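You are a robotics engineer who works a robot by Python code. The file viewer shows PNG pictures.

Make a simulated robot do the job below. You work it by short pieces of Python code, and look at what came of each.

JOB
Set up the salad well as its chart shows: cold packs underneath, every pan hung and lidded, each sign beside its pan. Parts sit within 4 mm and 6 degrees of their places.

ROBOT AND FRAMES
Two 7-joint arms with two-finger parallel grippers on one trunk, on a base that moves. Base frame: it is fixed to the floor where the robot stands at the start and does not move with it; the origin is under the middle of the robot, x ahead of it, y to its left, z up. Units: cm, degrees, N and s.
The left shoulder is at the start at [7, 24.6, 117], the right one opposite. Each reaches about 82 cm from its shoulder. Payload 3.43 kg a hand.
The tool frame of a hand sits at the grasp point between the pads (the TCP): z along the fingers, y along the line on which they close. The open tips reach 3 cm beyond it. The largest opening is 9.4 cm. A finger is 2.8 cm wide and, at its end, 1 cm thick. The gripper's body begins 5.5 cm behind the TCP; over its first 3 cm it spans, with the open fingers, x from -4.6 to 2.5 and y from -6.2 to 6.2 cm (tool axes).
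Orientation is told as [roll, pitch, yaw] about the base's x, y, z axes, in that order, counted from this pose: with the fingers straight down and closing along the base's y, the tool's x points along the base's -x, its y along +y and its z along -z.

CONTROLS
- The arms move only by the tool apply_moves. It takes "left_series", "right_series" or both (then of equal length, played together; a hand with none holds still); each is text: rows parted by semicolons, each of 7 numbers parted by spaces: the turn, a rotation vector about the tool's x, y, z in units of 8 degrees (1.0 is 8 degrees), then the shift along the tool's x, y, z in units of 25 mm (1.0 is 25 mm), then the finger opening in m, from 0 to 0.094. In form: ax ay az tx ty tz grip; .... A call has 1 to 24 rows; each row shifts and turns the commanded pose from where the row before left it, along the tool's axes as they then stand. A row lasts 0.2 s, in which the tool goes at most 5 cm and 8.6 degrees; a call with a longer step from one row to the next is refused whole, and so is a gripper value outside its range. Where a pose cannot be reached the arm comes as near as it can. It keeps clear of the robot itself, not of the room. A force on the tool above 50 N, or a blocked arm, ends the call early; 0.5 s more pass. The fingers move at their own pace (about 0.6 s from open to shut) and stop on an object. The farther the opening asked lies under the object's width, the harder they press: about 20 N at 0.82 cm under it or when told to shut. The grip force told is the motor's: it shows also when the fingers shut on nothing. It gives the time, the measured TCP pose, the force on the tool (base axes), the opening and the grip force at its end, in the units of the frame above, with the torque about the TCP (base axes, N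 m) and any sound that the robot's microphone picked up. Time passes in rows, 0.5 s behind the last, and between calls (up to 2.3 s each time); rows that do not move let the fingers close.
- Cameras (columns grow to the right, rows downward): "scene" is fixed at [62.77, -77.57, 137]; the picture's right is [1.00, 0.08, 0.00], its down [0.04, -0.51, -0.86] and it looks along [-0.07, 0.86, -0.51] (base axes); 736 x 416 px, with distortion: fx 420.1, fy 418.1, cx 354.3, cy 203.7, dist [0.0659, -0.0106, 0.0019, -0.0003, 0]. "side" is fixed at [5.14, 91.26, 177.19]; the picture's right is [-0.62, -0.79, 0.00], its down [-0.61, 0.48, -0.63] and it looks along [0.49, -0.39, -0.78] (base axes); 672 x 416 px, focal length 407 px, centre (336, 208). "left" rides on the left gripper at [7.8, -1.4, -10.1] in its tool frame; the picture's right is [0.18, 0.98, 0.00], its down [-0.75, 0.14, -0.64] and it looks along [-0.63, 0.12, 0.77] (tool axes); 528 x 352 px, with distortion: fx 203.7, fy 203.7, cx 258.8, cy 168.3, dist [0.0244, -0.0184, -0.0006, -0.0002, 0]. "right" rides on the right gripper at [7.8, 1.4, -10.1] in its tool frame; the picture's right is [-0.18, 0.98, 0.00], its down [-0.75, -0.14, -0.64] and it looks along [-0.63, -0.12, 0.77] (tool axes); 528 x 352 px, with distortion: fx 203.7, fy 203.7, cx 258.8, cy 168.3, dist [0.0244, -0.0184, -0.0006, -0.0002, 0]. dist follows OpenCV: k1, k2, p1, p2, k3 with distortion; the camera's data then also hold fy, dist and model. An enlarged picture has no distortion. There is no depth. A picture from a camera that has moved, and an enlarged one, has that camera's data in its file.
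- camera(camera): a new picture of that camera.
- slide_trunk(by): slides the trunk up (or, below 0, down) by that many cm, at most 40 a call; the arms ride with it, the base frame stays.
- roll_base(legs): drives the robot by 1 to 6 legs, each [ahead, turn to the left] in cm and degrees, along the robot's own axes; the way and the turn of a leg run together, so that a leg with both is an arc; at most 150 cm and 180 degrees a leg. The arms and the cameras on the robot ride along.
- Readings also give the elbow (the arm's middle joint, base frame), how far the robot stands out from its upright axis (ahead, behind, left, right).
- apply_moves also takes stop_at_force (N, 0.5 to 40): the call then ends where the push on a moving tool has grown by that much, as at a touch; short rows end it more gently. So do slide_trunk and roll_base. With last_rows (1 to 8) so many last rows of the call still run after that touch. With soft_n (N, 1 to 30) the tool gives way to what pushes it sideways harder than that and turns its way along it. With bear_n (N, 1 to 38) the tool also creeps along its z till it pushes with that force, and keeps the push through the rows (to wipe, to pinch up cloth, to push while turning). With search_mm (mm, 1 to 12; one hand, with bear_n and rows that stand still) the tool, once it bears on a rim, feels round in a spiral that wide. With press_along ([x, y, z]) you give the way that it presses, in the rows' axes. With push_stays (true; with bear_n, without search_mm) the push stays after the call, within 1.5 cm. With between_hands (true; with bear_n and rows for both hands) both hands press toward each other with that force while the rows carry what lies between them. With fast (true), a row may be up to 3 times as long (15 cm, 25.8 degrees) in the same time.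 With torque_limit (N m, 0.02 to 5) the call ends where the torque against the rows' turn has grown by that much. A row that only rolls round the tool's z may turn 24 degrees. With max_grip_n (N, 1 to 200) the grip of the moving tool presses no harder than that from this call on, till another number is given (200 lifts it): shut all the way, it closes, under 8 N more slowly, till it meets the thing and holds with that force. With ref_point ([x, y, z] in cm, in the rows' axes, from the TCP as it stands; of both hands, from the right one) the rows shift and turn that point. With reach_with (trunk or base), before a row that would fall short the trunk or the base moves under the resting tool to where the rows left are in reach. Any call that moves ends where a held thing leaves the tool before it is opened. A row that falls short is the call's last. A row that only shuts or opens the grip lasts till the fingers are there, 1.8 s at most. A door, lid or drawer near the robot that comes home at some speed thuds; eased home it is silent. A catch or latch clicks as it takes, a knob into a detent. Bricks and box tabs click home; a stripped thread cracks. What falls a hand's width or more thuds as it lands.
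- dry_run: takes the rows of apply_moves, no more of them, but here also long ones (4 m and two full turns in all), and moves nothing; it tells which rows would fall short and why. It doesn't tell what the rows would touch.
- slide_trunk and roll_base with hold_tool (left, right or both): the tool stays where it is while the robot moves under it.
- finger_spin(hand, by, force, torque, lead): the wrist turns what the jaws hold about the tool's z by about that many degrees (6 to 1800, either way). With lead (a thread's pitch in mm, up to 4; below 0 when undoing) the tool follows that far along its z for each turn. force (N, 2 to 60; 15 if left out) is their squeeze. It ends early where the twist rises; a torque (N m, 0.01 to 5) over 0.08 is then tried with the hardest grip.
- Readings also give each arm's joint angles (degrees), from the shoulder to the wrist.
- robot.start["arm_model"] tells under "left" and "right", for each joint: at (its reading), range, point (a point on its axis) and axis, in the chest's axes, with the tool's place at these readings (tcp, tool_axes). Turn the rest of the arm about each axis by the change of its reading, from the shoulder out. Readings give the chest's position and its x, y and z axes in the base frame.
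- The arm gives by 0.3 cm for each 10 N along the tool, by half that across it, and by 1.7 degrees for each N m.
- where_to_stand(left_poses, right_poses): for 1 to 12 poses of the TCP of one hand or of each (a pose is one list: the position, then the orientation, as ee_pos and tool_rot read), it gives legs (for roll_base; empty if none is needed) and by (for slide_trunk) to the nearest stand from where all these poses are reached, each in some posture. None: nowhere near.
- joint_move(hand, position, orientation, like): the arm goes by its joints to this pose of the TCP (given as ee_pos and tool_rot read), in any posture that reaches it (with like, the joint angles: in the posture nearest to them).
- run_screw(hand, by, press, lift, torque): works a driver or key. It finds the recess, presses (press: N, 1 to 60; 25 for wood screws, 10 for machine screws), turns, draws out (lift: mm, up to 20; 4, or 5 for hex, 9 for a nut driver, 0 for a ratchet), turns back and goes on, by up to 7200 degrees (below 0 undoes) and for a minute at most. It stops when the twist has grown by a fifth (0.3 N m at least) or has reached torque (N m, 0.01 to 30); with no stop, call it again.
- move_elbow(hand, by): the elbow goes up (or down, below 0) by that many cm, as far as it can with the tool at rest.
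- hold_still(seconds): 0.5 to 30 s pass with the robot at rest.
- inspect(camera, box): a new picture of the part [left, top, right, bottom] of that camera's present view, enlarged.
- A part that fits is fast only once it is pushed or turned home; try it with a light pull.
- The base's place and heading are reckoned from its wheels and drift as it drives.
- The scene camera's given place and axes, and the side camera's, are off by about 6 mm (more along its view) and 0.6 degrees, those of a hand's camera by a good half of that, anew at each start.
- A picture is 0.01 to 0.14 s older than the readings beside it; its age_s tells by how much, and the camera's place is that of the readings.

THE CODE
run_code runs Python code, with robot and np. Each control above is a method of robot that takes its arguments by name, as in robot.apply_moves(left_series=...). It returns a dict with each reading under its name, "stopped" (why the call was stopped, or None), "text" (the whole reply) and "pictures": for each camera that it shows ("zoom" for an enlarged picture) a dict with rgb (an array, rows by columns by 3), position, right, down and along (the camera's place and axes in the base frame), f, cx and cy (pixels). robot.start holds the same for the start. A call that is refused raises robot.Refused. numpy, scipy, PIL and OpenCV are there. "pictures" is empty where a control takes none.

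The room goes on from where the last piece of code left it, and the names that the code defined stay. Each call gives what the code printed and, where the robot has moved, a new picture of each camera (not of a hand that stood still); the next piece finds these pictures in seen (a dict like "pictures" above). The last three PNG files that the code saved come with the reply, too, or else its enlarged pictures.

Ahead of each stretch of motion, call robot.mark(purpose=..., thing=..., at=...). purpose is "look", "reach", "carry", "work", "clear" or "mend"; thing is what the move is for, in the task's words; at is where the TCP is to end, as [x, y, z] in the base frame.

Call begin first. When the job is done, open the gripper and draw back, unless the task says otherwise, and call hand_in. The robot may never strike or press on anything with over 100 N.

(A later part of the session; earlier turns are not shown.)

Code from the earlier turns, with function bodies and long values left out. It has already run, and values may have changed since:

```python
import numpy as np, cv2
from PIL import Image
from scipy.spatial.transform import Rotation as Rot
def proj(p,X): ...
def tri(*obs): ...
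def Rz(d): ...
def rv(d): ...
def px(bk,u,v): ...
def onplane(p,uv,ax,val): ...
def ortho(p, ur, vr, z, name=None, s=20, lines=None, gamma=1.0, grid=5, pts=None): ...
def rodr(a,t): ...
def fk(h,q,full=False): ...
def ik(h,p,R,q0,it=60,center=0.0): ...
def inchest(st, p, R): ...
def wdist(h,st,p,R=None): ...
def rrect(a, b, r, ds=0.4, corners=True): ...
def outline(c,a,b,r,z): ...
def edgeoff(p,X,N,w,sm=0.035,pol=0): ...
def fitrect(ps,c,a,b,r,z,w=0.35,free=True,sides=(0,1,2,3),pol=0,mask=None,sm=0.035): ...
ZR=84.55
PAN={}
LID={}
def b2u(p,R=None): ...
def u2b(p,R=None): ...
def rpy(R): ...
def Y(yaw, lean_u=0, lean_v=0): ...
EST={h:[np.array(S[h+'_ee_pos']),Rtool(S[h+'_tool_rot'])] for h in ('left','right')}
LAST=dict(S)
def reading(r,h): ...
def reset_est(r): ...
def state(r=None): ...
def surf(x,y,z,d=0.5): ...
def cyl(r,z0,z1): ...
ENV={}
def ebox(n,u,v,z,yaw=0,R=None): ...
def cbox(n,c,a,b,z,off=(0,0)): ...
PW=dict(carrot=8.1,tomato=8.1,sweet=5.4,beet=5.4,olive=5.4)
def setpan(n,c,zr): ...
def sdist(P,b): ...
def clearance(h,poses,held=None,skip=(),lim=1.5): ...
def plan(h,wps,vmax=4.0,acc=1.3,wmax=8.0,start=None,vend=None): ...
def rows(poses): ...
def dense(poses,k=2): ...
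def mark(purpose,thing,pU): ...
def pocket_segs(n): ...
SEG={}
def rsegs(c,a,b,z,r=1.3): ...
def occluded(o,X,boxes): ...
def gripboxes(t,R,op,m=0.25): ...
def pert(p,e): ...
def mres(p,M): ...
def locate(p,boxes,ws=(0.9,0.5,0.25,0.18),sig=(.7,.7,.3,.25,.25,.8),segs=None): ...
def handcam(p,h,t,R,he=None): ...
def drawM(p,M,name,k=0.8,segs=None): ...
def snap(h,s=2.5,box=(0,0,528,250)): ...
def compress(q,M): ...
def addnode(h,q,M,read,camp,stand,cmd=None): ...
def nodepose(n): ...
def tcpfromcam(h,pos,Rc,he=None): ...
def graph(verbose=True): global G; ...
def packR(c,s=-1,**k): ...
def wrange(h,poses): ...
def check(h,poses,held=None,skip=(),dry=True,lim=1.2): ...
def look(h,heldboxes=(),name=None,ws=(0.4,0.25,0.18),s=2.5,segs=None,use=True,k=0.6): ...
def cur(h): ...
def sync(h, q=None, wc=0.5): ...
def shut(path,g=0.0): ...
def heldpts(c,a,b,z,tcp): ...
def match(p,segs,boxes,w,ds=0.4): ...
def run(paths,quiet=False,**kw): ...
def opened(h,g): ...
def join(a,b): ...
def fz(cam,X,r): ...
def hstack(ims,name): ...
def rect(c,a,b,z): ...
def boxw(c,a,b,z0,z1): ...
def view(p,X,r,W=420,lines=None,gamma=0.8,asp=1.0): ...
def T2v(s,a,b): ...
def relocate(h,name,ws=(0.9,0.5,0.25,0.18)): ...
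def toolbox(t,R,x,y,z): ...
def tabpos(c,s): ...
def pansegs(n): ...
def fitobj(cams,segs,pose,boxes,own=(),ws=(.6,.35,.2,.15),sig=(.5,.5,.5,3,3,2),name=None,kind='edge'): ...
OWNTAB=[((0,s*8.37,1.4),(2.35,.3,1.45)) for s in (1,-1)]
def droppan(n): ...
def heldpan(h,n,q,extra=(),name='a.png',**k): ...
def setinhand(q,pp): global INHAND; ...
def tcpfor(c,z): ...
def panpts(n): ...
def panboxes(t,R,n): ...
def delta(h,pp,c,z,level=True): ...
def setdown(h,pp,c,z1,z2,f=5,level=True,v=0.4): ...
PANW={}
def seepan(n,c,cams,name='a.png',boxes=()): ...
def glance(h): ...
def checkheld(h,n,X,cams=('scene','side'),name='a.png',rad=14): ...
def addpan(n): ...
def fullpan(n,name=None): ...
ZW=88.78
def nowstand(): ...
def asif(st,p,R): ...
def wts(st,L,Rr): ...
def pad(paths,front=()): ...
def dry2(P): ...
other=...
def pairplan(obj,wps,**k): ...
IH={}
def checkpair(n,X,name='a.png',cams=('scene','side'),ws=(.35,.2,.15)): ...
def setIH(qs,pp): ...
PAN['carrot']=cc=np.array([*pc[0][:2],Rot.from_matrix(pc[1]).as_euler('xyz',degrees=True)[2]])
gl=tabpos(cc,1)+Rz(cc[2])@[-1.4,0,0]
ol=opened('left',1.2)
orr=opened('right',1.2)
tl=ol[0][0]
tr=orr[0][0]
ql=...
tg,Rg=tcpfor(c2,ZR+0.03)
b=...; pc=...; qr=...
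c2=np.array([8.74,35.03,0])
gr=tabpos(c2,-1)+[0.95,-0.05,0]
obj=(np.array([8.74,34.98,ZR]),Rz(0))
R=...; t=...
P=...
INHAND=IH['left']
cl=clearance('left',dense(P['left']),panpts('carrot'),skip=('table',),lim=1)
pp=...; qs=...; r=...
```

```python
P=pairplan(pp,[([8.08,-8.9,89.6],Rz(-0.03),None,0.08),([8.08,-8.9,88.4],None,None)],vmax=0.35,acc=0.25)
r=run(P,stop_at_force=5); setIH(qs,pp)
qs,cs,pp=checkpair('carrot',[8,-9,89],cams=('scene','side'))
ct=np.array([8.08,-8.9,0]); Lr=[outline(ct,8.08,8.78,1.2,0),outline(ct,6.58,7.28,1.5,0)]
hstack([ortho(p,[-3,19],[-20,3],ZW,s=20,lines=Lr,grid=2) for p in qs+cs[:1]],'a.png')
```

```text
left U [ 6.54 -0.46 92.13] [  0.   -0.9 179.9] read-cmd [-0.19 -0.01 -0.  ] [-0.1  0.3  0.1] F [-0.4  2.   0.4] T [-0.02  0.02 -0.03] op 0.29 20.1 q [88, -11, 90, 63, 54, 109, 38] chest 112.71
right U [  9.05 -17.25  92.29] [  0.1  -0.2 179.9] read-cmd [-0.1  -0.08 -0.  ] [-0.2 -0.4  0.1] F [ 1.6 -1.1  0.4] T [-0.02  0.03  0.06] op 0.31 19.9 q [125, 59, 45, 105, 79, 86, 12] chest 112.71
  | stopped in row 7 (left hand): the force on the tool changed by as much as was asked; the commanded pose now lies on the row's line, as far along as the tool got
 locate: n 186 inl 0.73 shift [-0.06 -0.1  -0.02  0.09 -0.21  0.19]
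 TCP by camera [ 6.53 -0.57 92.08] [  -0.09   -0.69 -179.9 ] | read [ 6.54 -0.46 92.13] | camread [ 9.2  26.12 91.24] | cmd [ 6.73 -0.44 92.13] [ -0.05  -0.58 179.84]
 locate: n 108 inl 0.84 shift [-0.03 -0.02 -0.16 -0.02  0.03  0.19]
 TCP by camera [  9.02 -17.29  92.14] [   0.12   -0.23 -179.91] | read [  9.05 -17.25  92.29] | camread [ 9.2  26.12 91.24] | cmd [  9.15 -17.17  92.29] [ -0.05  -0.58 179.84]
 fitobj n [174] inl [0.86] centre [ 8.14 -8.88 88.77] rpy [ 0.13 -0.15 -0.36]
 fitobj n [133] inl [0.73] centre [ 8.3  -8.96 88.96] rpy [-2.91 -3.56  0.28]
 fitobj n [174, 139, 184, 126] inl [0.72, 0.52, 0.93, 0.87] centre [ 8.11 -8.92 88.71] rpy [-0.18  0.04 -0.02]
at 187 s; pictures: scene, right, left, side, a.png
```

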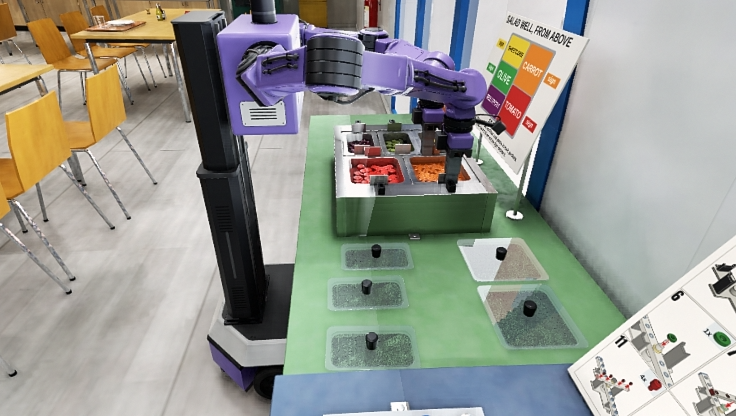

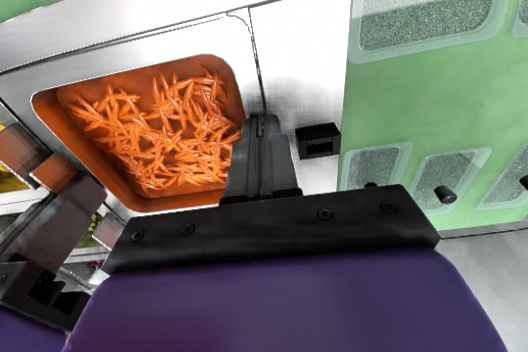

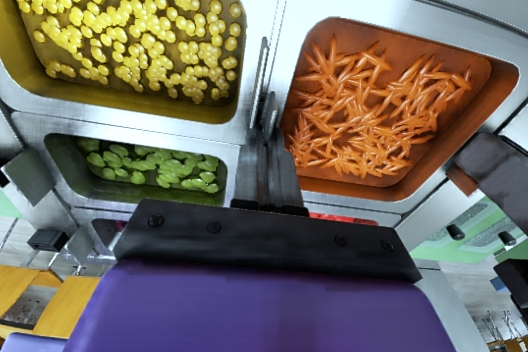

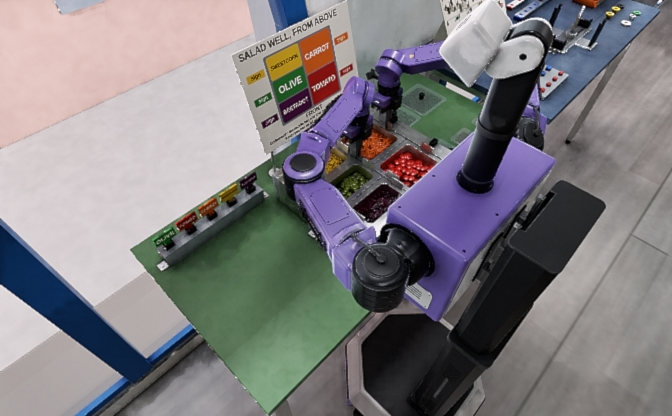

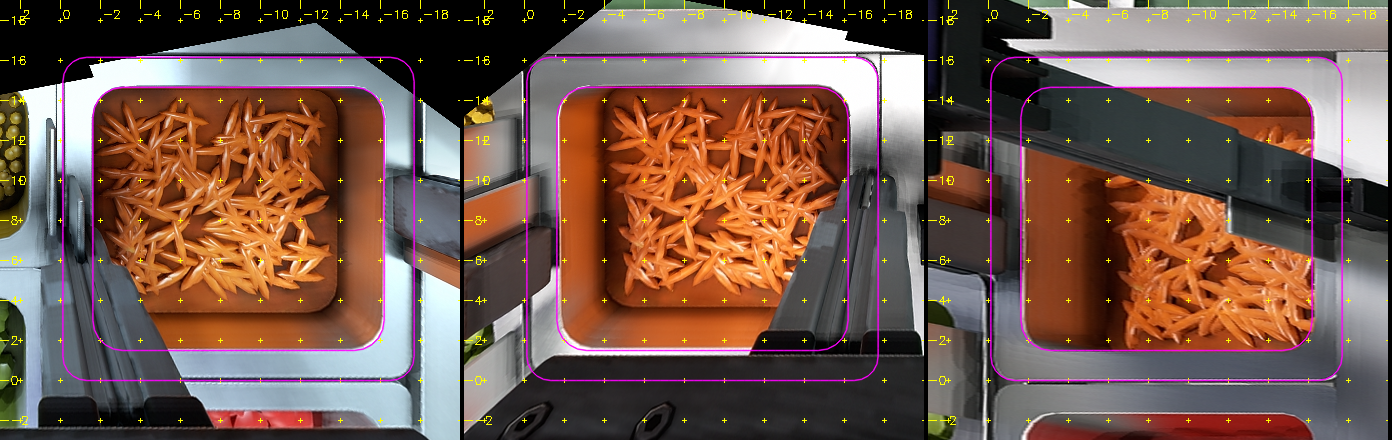

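```python
PANW['carrot']=np.array([8.11,-8.92,0]); addpan('carrot'); ZW=88.75
for h,q_ in zip(('left','right'),qs): sync(h,q_)
def lidgrasp(n,yaw,lean=0,leandir=0):
    ax=np.array([-np.sin(np.radians(leandir)),np.cos(np.radians(leandir)),0]); R=rv(ax*lean)@Y(yaw)
    return np.array([*LID[n][:2],80.5+0.008*lean])-1.3*R[:,2],R
ol=opened('left',1.2); orr=opened('right',1.2); tl=ol[0][0]; tr=orr[0][0]
g,Rg=lidgrasp('k1',-182)
P=pad({'left':join(ol,plan('left',[([tl[0],tl[1],98],None,1.2,3.5),([8,40,100],Y(110),2.4)],start=ol[-1],vmax=3.4)),
       'right':shut(join(orr,plan('right',[([tr[0],tr[1],98],None,1.2,3.5),([g[0],g[1],95],Rg,4.2,6),(g,None,4.2)],start=orr[-1],vmax=4.4,acc=1.4,vend=0.8)))})
for h in P: check(h,P[h],dry=False)
def lidsegs(n):
    a=7.35 if n in('k4','k5') else 4.67; return rsegs((0,0,0),a,7.8,0,1.4)
def lidpts(n):
    a=7.35 if n in('k4','k5') else 4.67
    return np.vstack([surf((-a,a),(-7.8,7.8),(-.2,0),.6),outline(np.zeros(3),a-1.3,6.75,1.4,-.95),outline(np.zeros(3),a-1.05,7.0,1.4,-.25)])@INHAND[1].T+INHAND[0]
ZL=78.98
def lidinhand(n,name='a.png'):
    global INHAND
    q=glance('right'); t,R=q['tcpU']; c=LID[n]; ENV.pop('lid_'+n,None); ENV.pop('knob_'+n,None)
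    pp=fitobj([q],lidsegs(n),(np.array([c[0],c[1],ZL]),Rz(c[2])),gripboxes(t,R,2.1,.5),ws=(.4,.25,.15),sig=(.3,.3,.08,.1,.1,1),name=name); setinhand(q,pp); print(' in hand',INHAND[0],'model',c)
    return q,pp
if dry2(P) and len(P['right'])<=25:
    mark('reach','lid of the sweetcorn pan',g); r=run(P); q,pp=lidinhand('k1')
```

```text
left 20 rows; wrist (np.float64(42.2), np.float64(56.3)) clearance: [('fing/tab1_carrot', -0.12, 0.0), ('fing/pan_carrot', 0.3, 0.0), ('fing/pan_sweet', 0.31, 1.0), ('fing/pan_olive', 0.34, 1.0), ('fing/panb_carrot', 0.55, 0.0), ('fing/panb_sweet', 0.66, 1.0), ('fing/bar', 0.68, 0.0), ('fing/tab-1_sweet', 0.72, 1.0)]
right 20 rows; wrist (np.float64(40.1), np.float64(51.1)) clearance: [('fing/knob_k1', -1.05, 20.0), ('fing/tab-1_carrot', -0.12, 0.0), ('fing/deckR', 0.24, 1.0), ('fing/pan_carrot', 0.42, 1.0), ('fing/lid_k1', 0.5, 20.0), ('fing/sock_carrot', 0.64, 2.0), ('fing/panb_carrot', 0.67, 1.0), ('fing/table', 0.76, 20.0)]
  dry: every row is in reach
left U [  8.21  39.9  100.16] [ -0.1  -0.1 109.6] read-cmd [ 0.21 -0.1   0.16] [ 0.1 -0.1 -0.4] F [-0.  -0.3  0.4] T [-0.01  0.03  0.  ] op 2.39 0.0 q [108, 58, 79, 106, 64, 112, -61] chest 112.75
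right U [-13.26 -56.05  81.97] [  0.1   0.  177.9] read-cmd [0.03 0.17 0.17] [-0.1  0.  -0.1] F [-0.8  0.1  1.5] T [-0.03 -0.01 -0.02] op 2.1 19.9 q [142, 124, 51, 83, 25, 114, -68] chest 112.75
 fitobj n [57] inl [1.0] centre [-13.12 -56.04  78.7 ] rpy [ 0.02  0.01 87.59]
 in hand [ 0.14 -0.02  3.27] model [-13.29 -56.21  88.13]
at 192 s; pictures: scene, right, left, side, a.png
```

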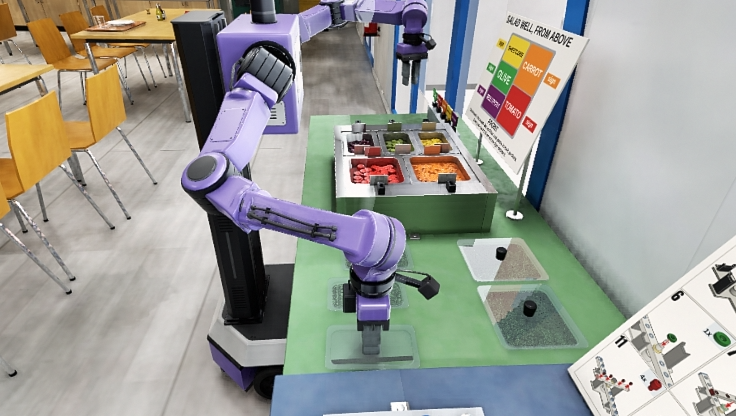

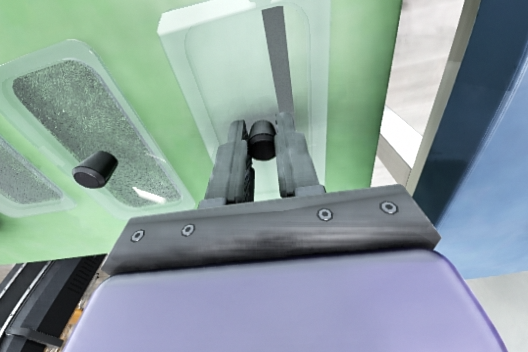

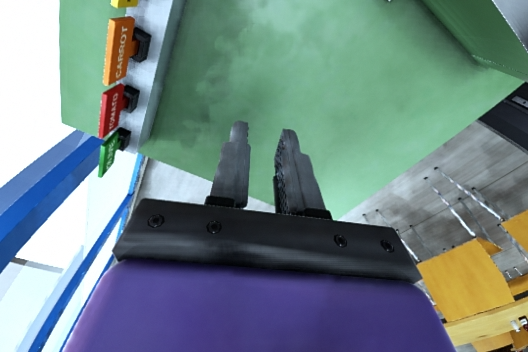

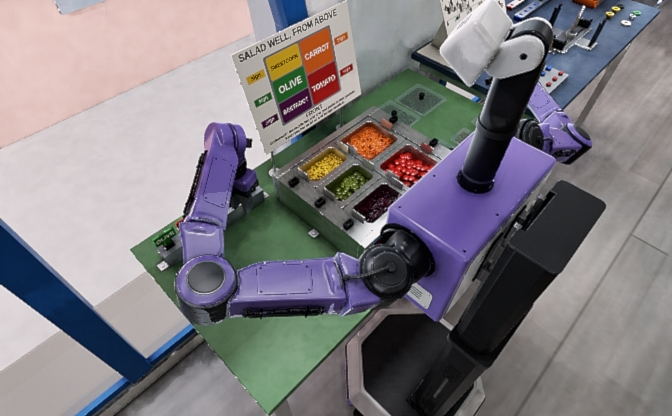

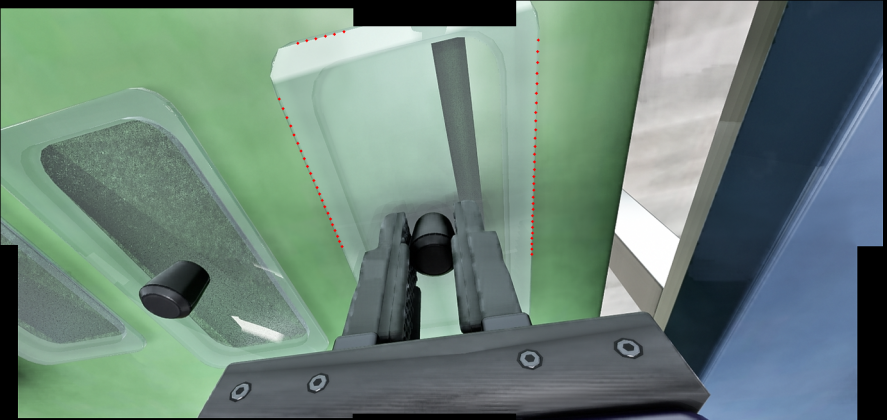

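```python
def lidcarry(n,pan,yaw,zt=None):
    global INHAND
    t,R,_=cur('right'); c=PANW[pan]; tg,Rg=tcpfor((c[0],c[1],c[2]+yaw),92.15)
    zc=tg[2]+4.2
    pb=plan('right',[([t[0],t[1]+0.5,zc],R,None,5),([*tg[:2],zc],Rg,None,3.5),(tg,None,None)],vmax=4.5,acc=1.3,vend=0.8,wmax=8.2)
    ok=check('right',pb,lidpts(n)); cl=clearance('right',dense(pb)[4:],lidpts(n),skip=('table',),lim=1)
    mark('carry','lid of the %s pan'%{'sweet':'sweetcorn','beet':'beetroot'}.get(pan,pan),tg-[0,0,3.2])
    assert ok and len(pb)<=25 and all(d>0.3 for _,(d,i) in cl),cl
    r=run({'right':pb}); return lidcheck(n,pan)
def lidcheck(n,pan,name='a.png'):
    t,R=b2u(*reading(LAST,'right')); o=(t+R@INHAND[0],R@INHAND[1]); a=7.35 if n in('k4','k5') else 4.67
    q=look('right',[(o[0],np.array([a+.3,8.1,1.0]),o[1])],ws=(.35,.22,.15),use=False); t,R=q['tcpU']; o=(t+R@INHAND[0],R@INHAND[1])
    c=PANW[pan]; print(' lid by hand pose',o[0],Rot.from_matrix(o[1]).as_euler('xyz',degrees=True),'pan',c)
    s=fz('scene',o[0],12); L=[outline(np.zeros(3),a,7.8,1.2,0)@o[1].T+o[0]]
    def ov(p,k):
        im=p['rgb'].copy(); cv2.polylines(im,[np.round(proj(p,x)*16).astype(np.int32) for x in L],False,(255,0,255),1,cv2.LINE_AA,4); return cv2.resize(im,None,fx=k,fy=k,interpolation=cv2.INTER_AREA)
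    hstack([ov(q,0.64),ov(s,1.0)],name); return q,o
INHAND=(np.array([0.14,-0.02,2.95]),INHAND[1]); sync('right')
q,o=lidcarry('k1','sweet',180)
```

```text
right 24 rows; wrist (np.float64(34.9), np.float64(51.0)) clearance: [('held/table', -0.09, 0.0), ('held/tab1_sweet', 0.63, 24.0), ('held/tab-1_sweet', 0.63, 24.0), ('fing/table', 0.81, 0.0)]
  dry: every row is in reach
right U [10.92  8.67 95.15] [ -0.2  -0.1 -89.6] read-cmd [ 0.01 -0.04  0.05] [-0.1  0.3 -0. ] F [ 0.7 -1.  -0.4] T [0.   0.01 0.04] op 2.1 19.6 q [111, 22, 67, 90, 83, 90, -55] chest 112.63
 locate: n 233 inl 0.76 shift [-0.2  -0.04  0.2   0.2  -0.31  0.07]
 TCP by camera [10.79  8.67 95.32] [  0.11   0.1  -89.53] | read [10.92  8.67 95.15] | camread [ 9.2  26.12 91.24] | cmd [10.92  8.71 95.1 ] [  0.09   0.02 -89.56]
 lid by hand pose [10.78  8.81 92.37] [  -0.08    0.02 -179.84] pan [10.9   8.85  0.13]
at 197 s; pictures: scene, right, side, a.png
```

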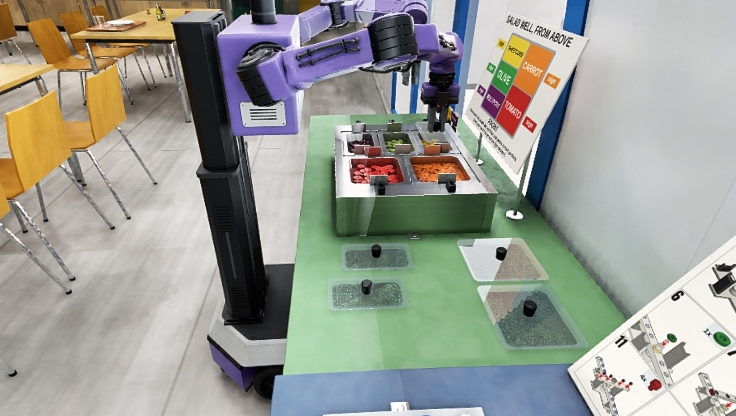

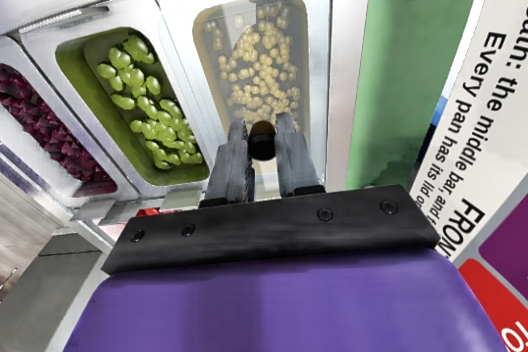

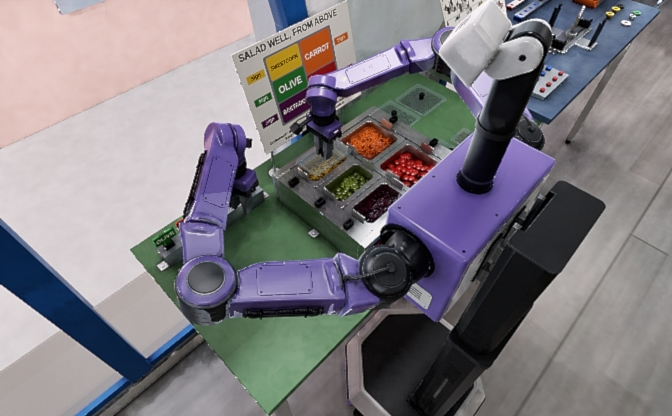

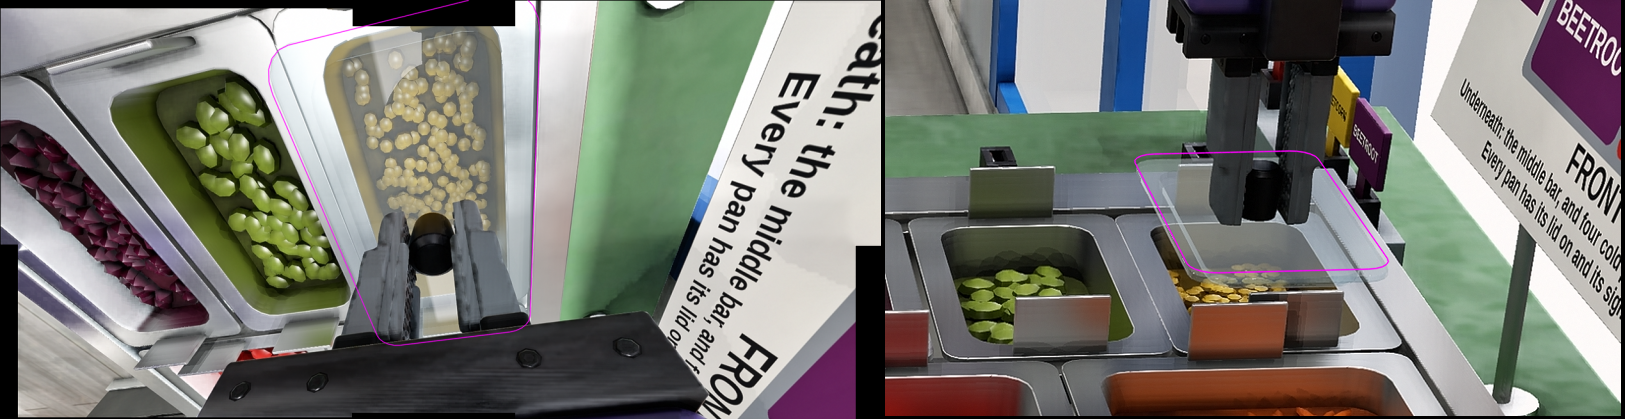

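```python
def liddown(o,pan,yaw):
    c=PANW[pan]; t,R=b2u(*reading(LAST,'right')); o2=(0.7*o[0]+0.3*(t+R@INHAND[0]),o[1])
    r=setdown('right',o2,(c[0],c[1],c[2]+yaw),o2[0][2]-0.35,88.55,f=3.5,level=False,v=0.5); t,R=b2u(*reading(LAST,'right')); z=(t+R@INHAND[0])[2]; print(' flange z by reading %.2f'%z); return z
z=liddown(o,'sweet',180)
s=fz('scene',[10.9,8.85,89],12); b=fz('side',[10.9,8.85,89],12); hstack([s['rgb'],b['rgb']],'a.png')
```

```text
right U [11.11  8.82 92.12] [ -0.1  -0.1 -89.6] read-cmd [ 0.11  0.07 -0.01] [-0.1  0.2 -0. ] F [ 0.7 -0.5  1. ] T [ 0.04 -0.06 -0.03] op 2.1 20.4 q [108, 22, 66, 90, 82, 87, -53] chest 112.62
  | stopped in row 10 (right hand): the force on the tool changed by as much as was asked; the commanded pose now lies on the row's line, as far along as the tool got
 went down 2.97 -> object z 89.34
 flange z by reading 89.17
at 199 s; pictures: scene, right, side, a.png
```

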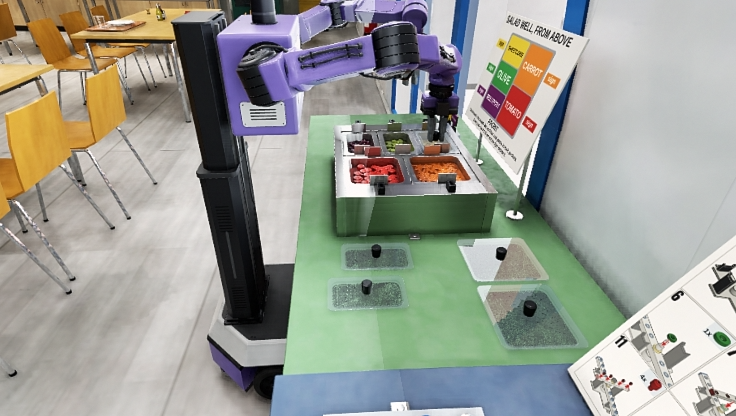

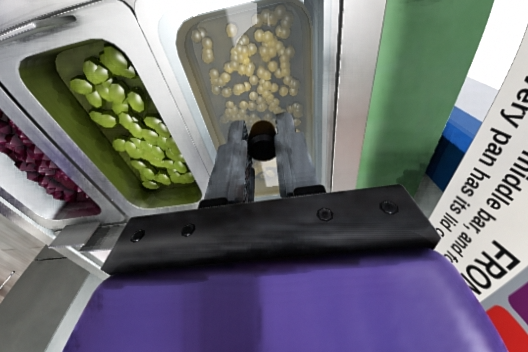

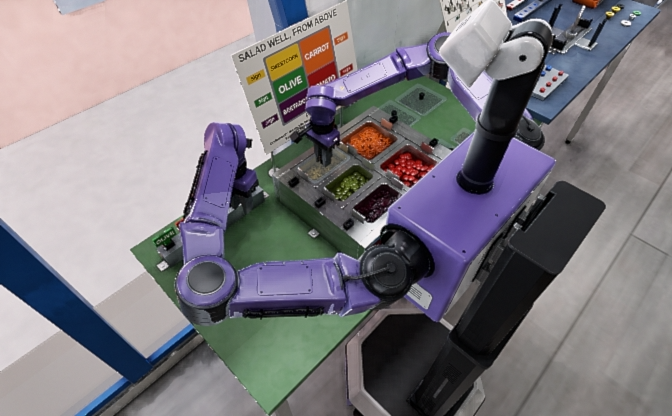

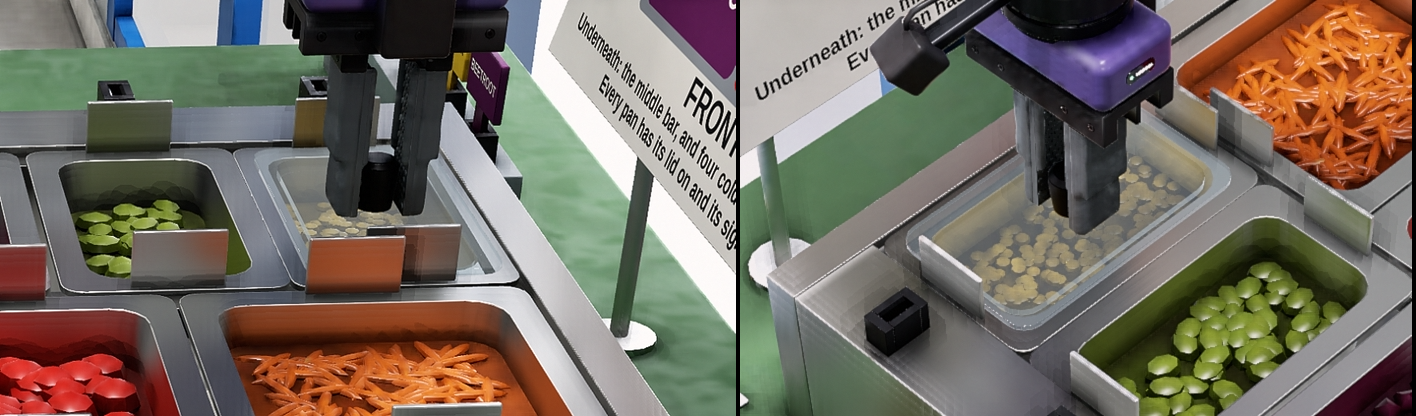

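```python
NAME={'sweet':'sweetcorn','beet':'beetroot','olive':'olive','tomato':'tomato','carrot':'carrot'}
def lidnext(prev,n,pan,yaw,lean=0,leandir=0):
    c=PANW[prev]; cbox('lid_'+prev,c,PW[prev]-.7,7.8,(88.1,88.4)); cbox('knob_'+prev,c,1.05,1.05,(88.3,91.25)); SEG['pan_'+prev]=('edge',[])
    SEG.pop('pan_'+prev); sync('right')
    o=opened('right',4.0); t,R,_=o[0]; g,Rg=lidgrasp(n,yaw,lean,leandir)
    pr=shut(join(o,plan('right',[(t-6*R[:,2],None,4.0,3.5),(g-(g[2]-97)/Rg[2,2]*Rg[:,2]*1.0 if False else g-14.5*Rg[:,2],Rg,4.2,5),(g,None,4.2)],start=o[-1],vmax=4.6,acc=1.5,vend=0.85)))
    ok=check('right',pr); cl=clearance('right',dense(pr)[3:-3],lim=0.6); print(cl)
    assert ok and len(pr)<=25 and all(d>0.15 for _,(d,i) in cl)
    mark('reach','lid of the %s pan'%NAME[pan],g); r=run({'right':pr}); assert 1.7<r['right_opening']<2.4 and not r['stopped']
def lidhold(n):
    global INHAND
    t,R=b2u(*reading(LAST,'right')); t=(t+cur('right')[0])/2; q,pp=lidinhand(n,name=None)
    z=np.array([0,0,1.])@R; d=(np.array([0,0,ZL-t[2]])[2]-(R@INHAND[0])[2]); INHAND=(INHAND[0]+z*d,INHAND[1]); sync('right')
def knobtop(c,name=None):
    cams=[fz('scene',[c[0],c[1],91],4),fz('side',[c[0],c[1],91],4)]; th=np.linspace(0,2*np.pi,25)
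    L=[np.c_[c[0]+r_*np.cos(th),c[1]+r_*np.sin(th),0*th+z] for r_,z in ((0.72,91.22),(1.05,90.9),(0.9,88.45))]
    return np.hstack([view(p,[c[0],c[1],90],2.6,W=260,lines=L,gamma=0.6)[0] for p in cams])
lidnext('sweet','k2','olive',-90.1); im=knobtop(PANW['sweet']); Image.fromarray(im).save('b.png')
lidhold('k2'); q,o=lidcarry('k2','olive',0)
```

```text
right 23 rows; wrist (np.float64(32.1), np.float64(48.4)) clearance: [('fing/knob_k2', -1.05, 23.0), ('fing/knob_sweet', -0.91, 0.0), ('fing/pan_sweet', 0.34, 0.0), ('fing/lid_k2', 0.5, 23.0), ('fing/panb_sweet', 0.59, 0.0), ('fing/lid_sweet', 0.72, 0.0), ('fing/table', 0.76, 23.0)]
  dry: every row is in reach
[]
right U [-13.27 -42.9   81.96] [  0.2  -0.1 -90.3] read-cmd [-0.2   0.15  0.16] [-0.1 -0.2 -0.2] F [-1.5 -1.6  7.2] T [ 0.02  0.11 -0.03] op 2.1 19.4 q [129, 132, 52, 113, 26, 114, -138] chest 112.71
 fitobj n [84] inl [0.86] centre [-13.27 -42.84  78.79] rpy [-0.   -0.02 90.02]
 in hand [ 0.07 -0.01  3.17] model [-13.08 -43.05  89.89]
right 21 rows; wrist (np.float64(28.1), np.float64(39.9)) clearance: [('held/table', -0.06, 0.0), ('held/tab1_olive', 0.63, 21.0), ('held/tab-1_olive', 0.63, 21.0), ('fing/table', 0.81, 0.0)]
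  dry: every row is in reach
right U [ 0.16  9.15 94.96] [  0.1  -0.2 179.9] read-cmd [ 0.03  0.11 -0.09] [0.1 0.1 0.1] F [-0.2 -0.3 -1. ] T [-0.04  0.02  0.02] op 2.1 19.8 q [120, 27, 64, 114, 87, 82, 55] chest 112.52
 locate: n 166 inl 0.84 shift [-0.13 -0.05  0.01  0.01 -0.05  0.02]
 TCP by camera [ 0.04  9.1  94.97] [  0.09  -0.15 179.92] | read [ 0.16  9.15 94.96] | camread [ 9.2  26.12 91.24] | cmd [ 0.13  9.03 95.05] [  0.2   -0.12 179.79]
 lid by hand pose [ 0.1   9.1  92.07] [0.11 0.02 0.24] pan [0.19 9.03 0.1 ]
at 210 s; pictures: scene, right, side, b.png, a.png
```

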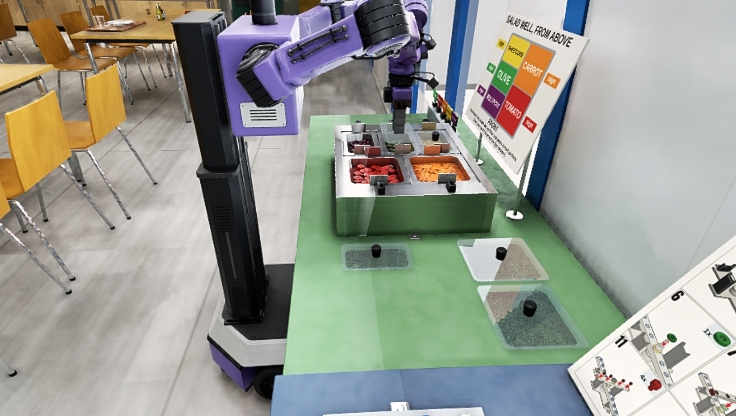

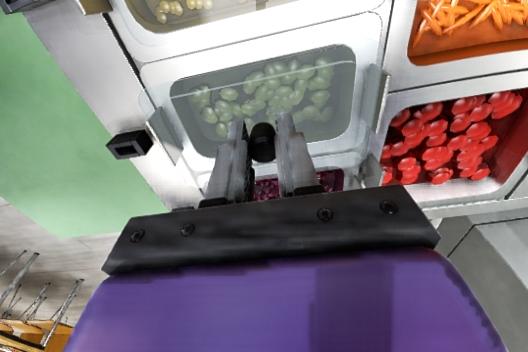

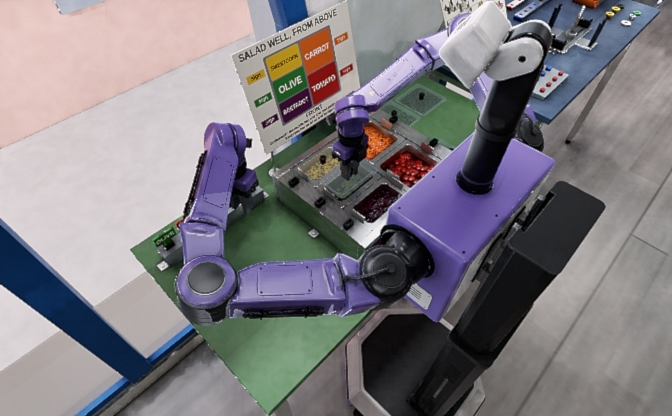

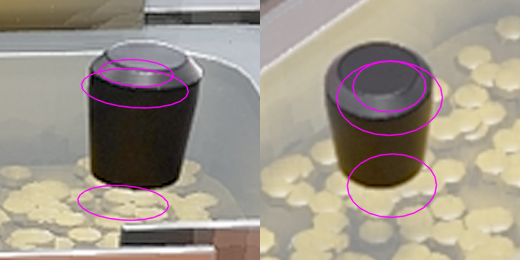

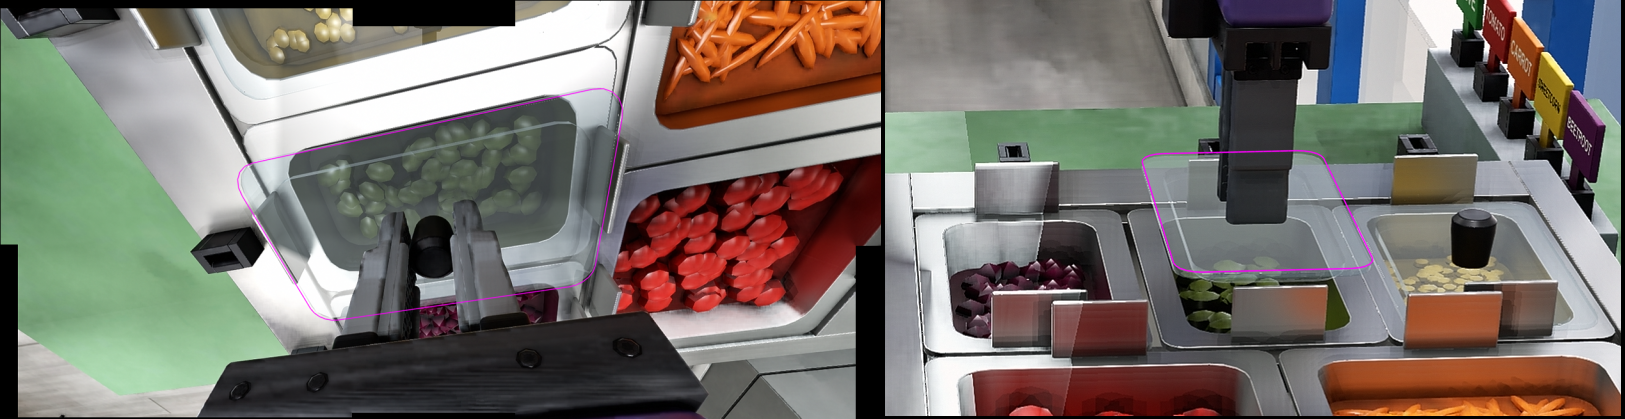

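```python
cams=[fz('scene',[10.9,8.85,91],4),fz('side',[10.9,8.85,91],4)]
VK=[view(p,[10.9,8.85,90.5],2.2,W=400,gamma=0.6) for p in cams]
e1=view(fz('side',[7,15,89],4),[7,15,89],4.5,W=560,gamma=0.8,asp=400/560)[0]
Image.fromarray(np.hstack([VK[0][0],VK[1][0],e1])).save('a.png')
s=fz('scene',[11,3,89],4); e2=view(s,[11.5,3,89],6.5,W=900,gamma=0.8,asp=0.45)[0]
s3=fz('scene',[-10,-34,79],4); e3=view(s3,[-10,-33,79],8.5,W=900,gamma=0.8,asp=0.45)[0]
Image.fromarray(np.vstack([e2,e3])).save('b.png')
```

```text
at 210 s; pictures: a.png, b.png
```

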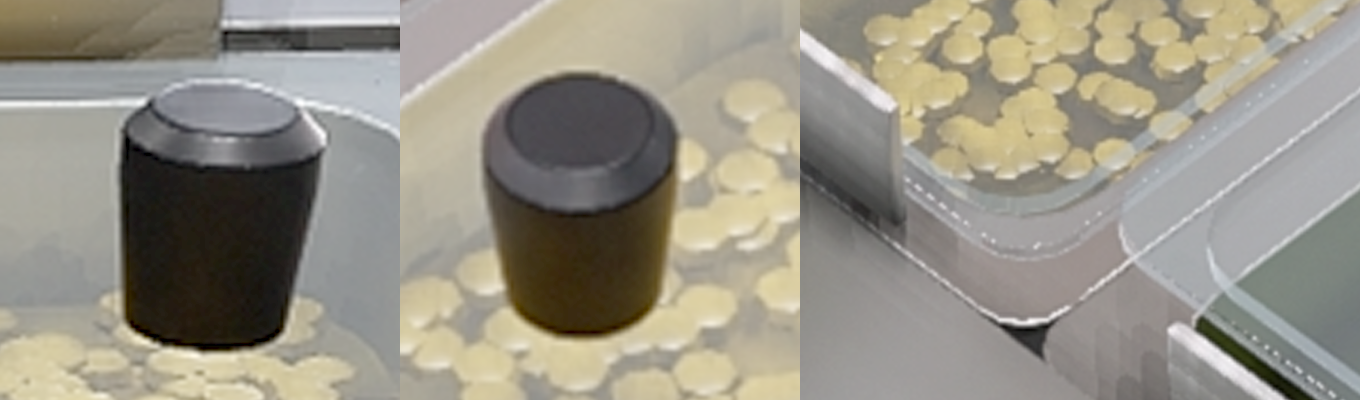

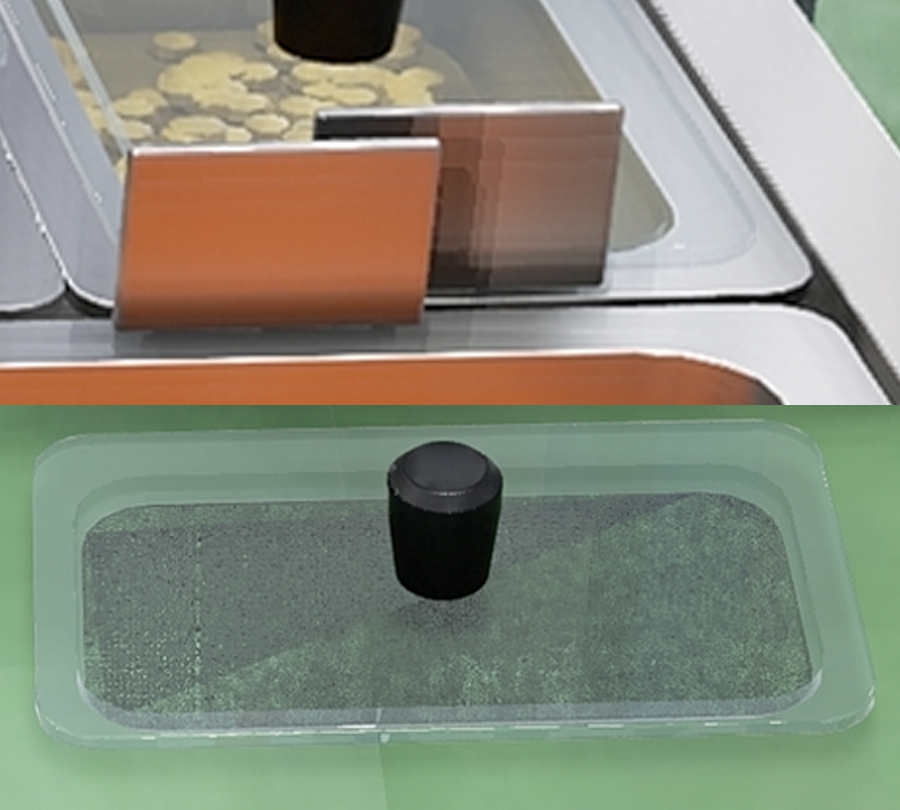

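```python
print(LID); print(o); print(state())
```

```text
{'k1': array([-13.29, -56.21,  88.13]), 'k2': array([-13.08, -43.05,  89.89]), 'k3': array([-10.05, -31.66,  88.94]), 'k4': array([ 16.21, -50.12,   0.35]), 'k5': array([ 16.9 , -33.93,  89.74])}
(array([ 0.1 ,  9.1 , 92.07]), array([[ 1., -0.,  0.],
       [ 0.,  1., -0.],
       [-0.,  0.,  1.]]))
  left U [  8.26  39.92 100.14] [ -0.1  -0.1 109.6] F [-0.09  0.11 -0.3 ] T [-0.03 -0.01  0.  ] op 2.39 0.0 q [108.5, 58.4, 78.6, 105.9, 63.7, 112.1, -60.9]
  right U [ 0.16  9.15 94.96] [  0.1  -0.2 179.9] F [-0.24 -0.27 -1.  ] T [-0.04  0.02  0.02] op 2.1 19.8 q [119.8, 26.9, 63.6, 114.5, 87.0, 82.4, 54.7]
  base U [-40.38  13.82] 0.7 chest z 112.52
None
at 210 s; pictures: none, as the robot has not moved
```

```python
z=liddown(o,'olive',0)
c=PANW['olive']
s=fz('scene',[c[0],c[1],90],12); d=fz('side',[c[0],c[1],90],12)
L=[outline(np.array([c[0],c[1],89.1]),4.67,7.8,1.2,0)] if False else None
hstack([view(s,[c[0],c[1],90],12,W=560,gamma=0.7)[0],view(d,[c[0],c[1],90],12,W=560,gamma=0.7)[0]],'a.png')
print(ZL, PW, INHAND)
for k,v in ENV.items():
    if 'lid' in k or 'knob' in k or k.startswith('k'): print(k,v)
```

```text
right U [ 0.24  9.03 92.06] [  0.2  -0.1 179.4] read-cmd [0.05 0.08 0.  ] [-0.  -0.  -0.2] F [0.2 0.5 1.2] T [ 0.08 -0.04 -0.05] op 2.1 20.1 q [117, 26, 62, 115, 84, 79, 58] chest 112.51
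  | stopped in row 9 (right hand): the force on the tool changed by as much as was asked; the commanded pose now lies on the row's line, as far along as the tool got
 went down 2.99 -> object z 89.07
 flange z by reading 89.16
78.98 {'carrot': 8.1, 'tomato': 8.1, 'sweet': 5.4, 'beet': 5.4, 'olive': 5.4} (array([ 0.07, -0.01,  2.9 ]), array([[ 1.  , -0.01, -0.  ],
       [-0.01, -1.  ,  0.  ],
       [-0.  , -0.  , -1.  ]]))
lid_k3 (array([-10.05, -31.66,  78.15]), array([4.65, 7.8 , 0.15]), array([[ 0.02, -1.  ,  0.  ],
       [ 1.  ,  0.02,  0.  ],
       [ 0.  ,  0.  ,  1.  ]]))
knob_k3 (array([-10.05, -31.66,  79.56]), array([1.05, 1.05, 1.56]), array([[ 0.02, -1.  ,  0.  ],
       [ 1.  ,  0.02,  0.  ],
       [ 0.  ,  0.  ,  1.  ]]))
lid_k4 (array([ 16.21, -50.12,  78.15]), array([7.35, 7.8 , 0.15]), array([[ 1.  , -0.01,  0.  ],
       [ 0.01,  1.  ,  0.  ],
       [ 0.  ,  0.  ,  1.  ]]))
knob_k4 (array([ 16.21, -50.12,  79.56]), array([1.05, 1.05, 1.56]), array([[ 1.  , -0.01,  0.  ],
       [ 0.01,  1.  ,  0.  ],
       [ 0.  ,  0.  ,  1.  ]]))
lid_k5 (array([ 16.9 , -33.93,  78.15]), array([7.35, 7.8 , 0.15]), array([[ 0., -1.,  0.],
       [ 1.,  0.,  0.],
       [ 0.,  0.,  1.]]))
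knob_k5 (array([ 16.9 , -33.93,  79.56]), array([1.05, 1.05, 1.56]), array([[ 0., -1.,  0.],
       [ 1.,  0.,  0.],
       [ 0.,  0.,  1.]]))
lid_sweet (array([10.9 ,  8.85, 88.25]), array([4.7 , 7.8 , 0.15]), array([[ 1., -0.,  0.],
       [ 0.,  1.,  0.],
       [ 0.,  0.,  1.]]))
knob_sweet (array([10.9 ,  8.85, 89.78]), array([1.05, 1.05, 1.48]), array([[ 1., -0.,  0.],
       [ 0.,  1.,  0.],
       [ 0.,  0.,  1.]]))
at 212 s; pictures: scene, right, side, a.png
```

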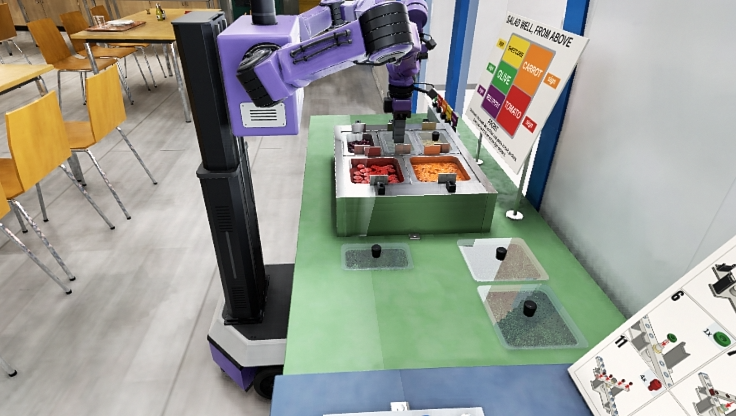

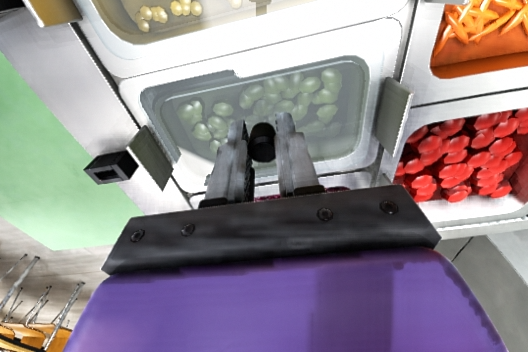

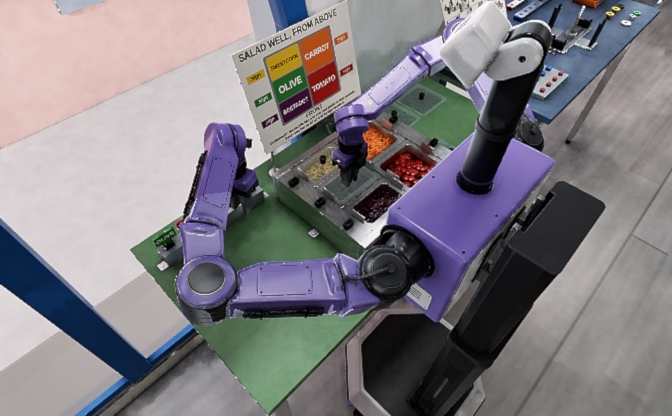

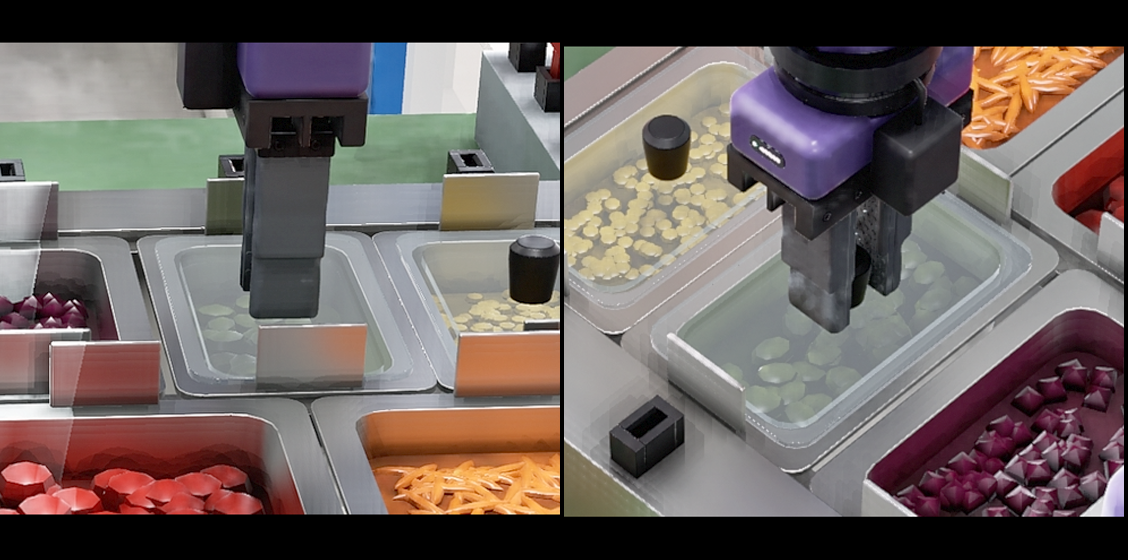

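```python
ims=[];CB=[]
for cam,X in (('side',[-4,15.5,89]),('side',[10.9,8.85,90.2]),('scene',[10.9,8.85,90.2]),('scene',[-4,2.5,89])):
    p=fz(cam,X,5); im,bk=view(p,X,3.2,W=400,gamma=0.7); ims.append(im); CB.append((p,bk))
hstack(ims,'a.png')
```

```text
at 212 s; pictures: a.png
```

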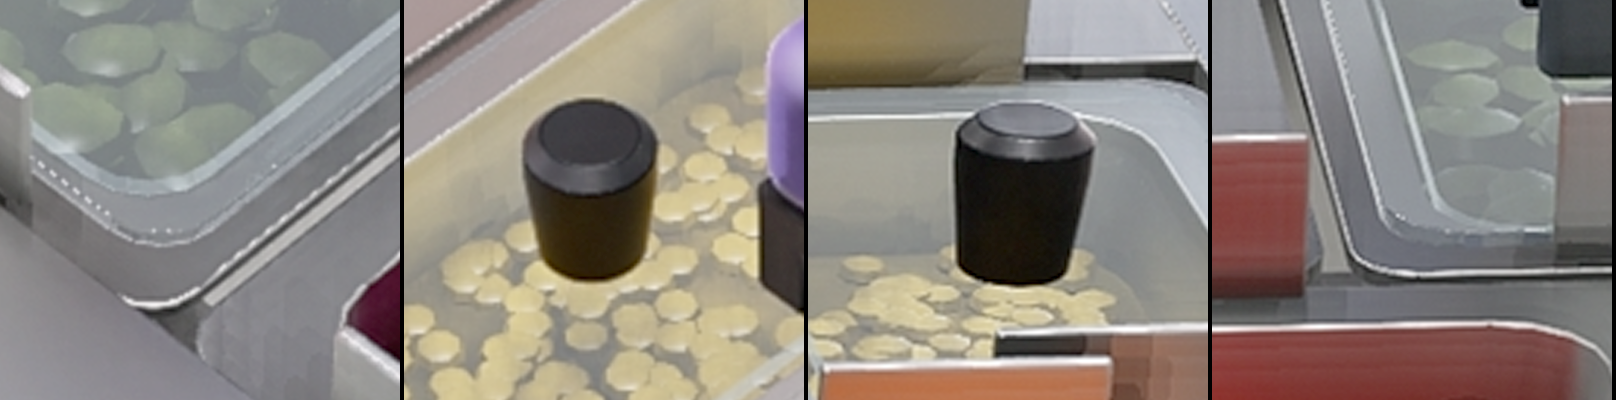

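```python
print(tri((CB[1][0],px(CB[1][1],186,133)),(CB[2][0],px(CB[2][1],216,122))))
ims=[];CC=[]
for n in ('k3','k4','k5'):
    X=[*LID[n][:2],80.2]; row=[]
    for cam in ('scene','side'):
        p=fz(cam,X,4); im,bk=view(p,X,2.5,W=260,gamma=0.6); ims.append(im); CC.append((p,bk))
hstack(ims,'a.png')
```

```text
(array([11.08,  8.91, 91.53]), [0.05, 0.05])
at 212 s; pictures: a.png
```

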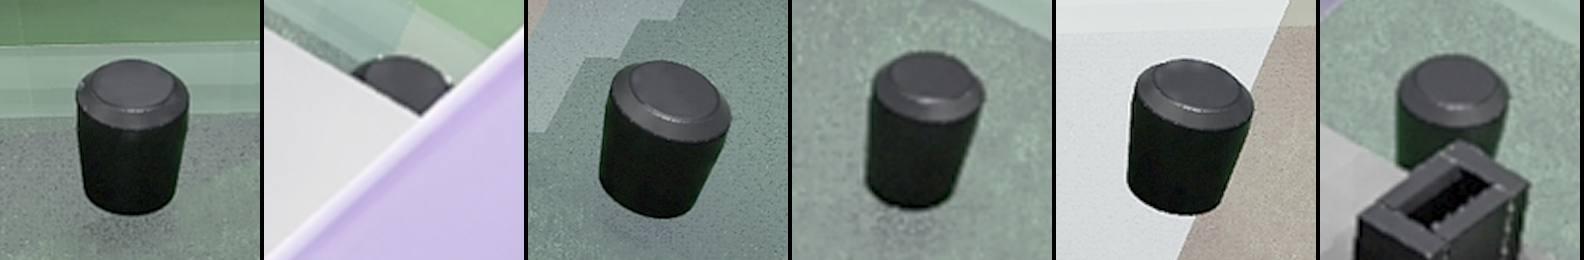

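```python
print('k4',tri((CC[2][0],px(CC[2][1],143,87)),(CC[3][0],px(CC[3][1],137,76))))
print('k5',tri((CC[4][0],px(CC[4][1],136,84)),(CC[5][0],px(CC[5][1],132,79))))
print('k3',onplane(CC[0][0],px(CC[0][1],133,85),2,81.15))
print(list(ENV))
```

```text
k4 (array([ 16.26, -50.12,  81.35]), [0.05, 0.05])
k5 (array([ 16.92, -33.88,  81.33]), [0.1, 0.1])
k3 [-10.   -31.49  81.15]
['table', 'floor', 'wallB', 'ledgeB', 'wallF', 'ledgeF', 'deckL', 'ledgeL', 'deckR', 'ledgeR', 'sock_sweet', 'sock_olive', 'sock_beet', 'sock_carrot', 'sock_tomato', 'rack', 'sign_beet', 'rsock_beet', 'sign_sweet', 'rsock_sweet', 'sign_carrot', 'rsock_carrot', 'sign_tomato', 'rsock_tomato', 'sign_olive', 'rsock_olive', 'chart', 'post1', 'post-1', 'lid_k3', 'knob_k3', 'lid_k4', 'knob_k4', 'lid_k5', 'knob_k5', 'P1', 'P2', 'P3', 'bar', 'P4', 'pan_sweet', 'panb_sweet', 'tab1_sweet', 'tab-1_sweet', 'pan_olive', 'panb_olive', 'tab1_olive', 'tab-1_olive', 'pan_beet', 'panb_beet', 'tab1_beet', 'tab-1_beet', 'pan_tomato', 'panb_tomato', 'tab1_tomato', 'tab-1_tomato', 'pan_carrot', 'panb_carrot', 'tab1_carrot', 'tab-1_carrot', 'lid_sweet', 'knob_sweet']
at 212 s; pictures: none, as the robot has not moved
```

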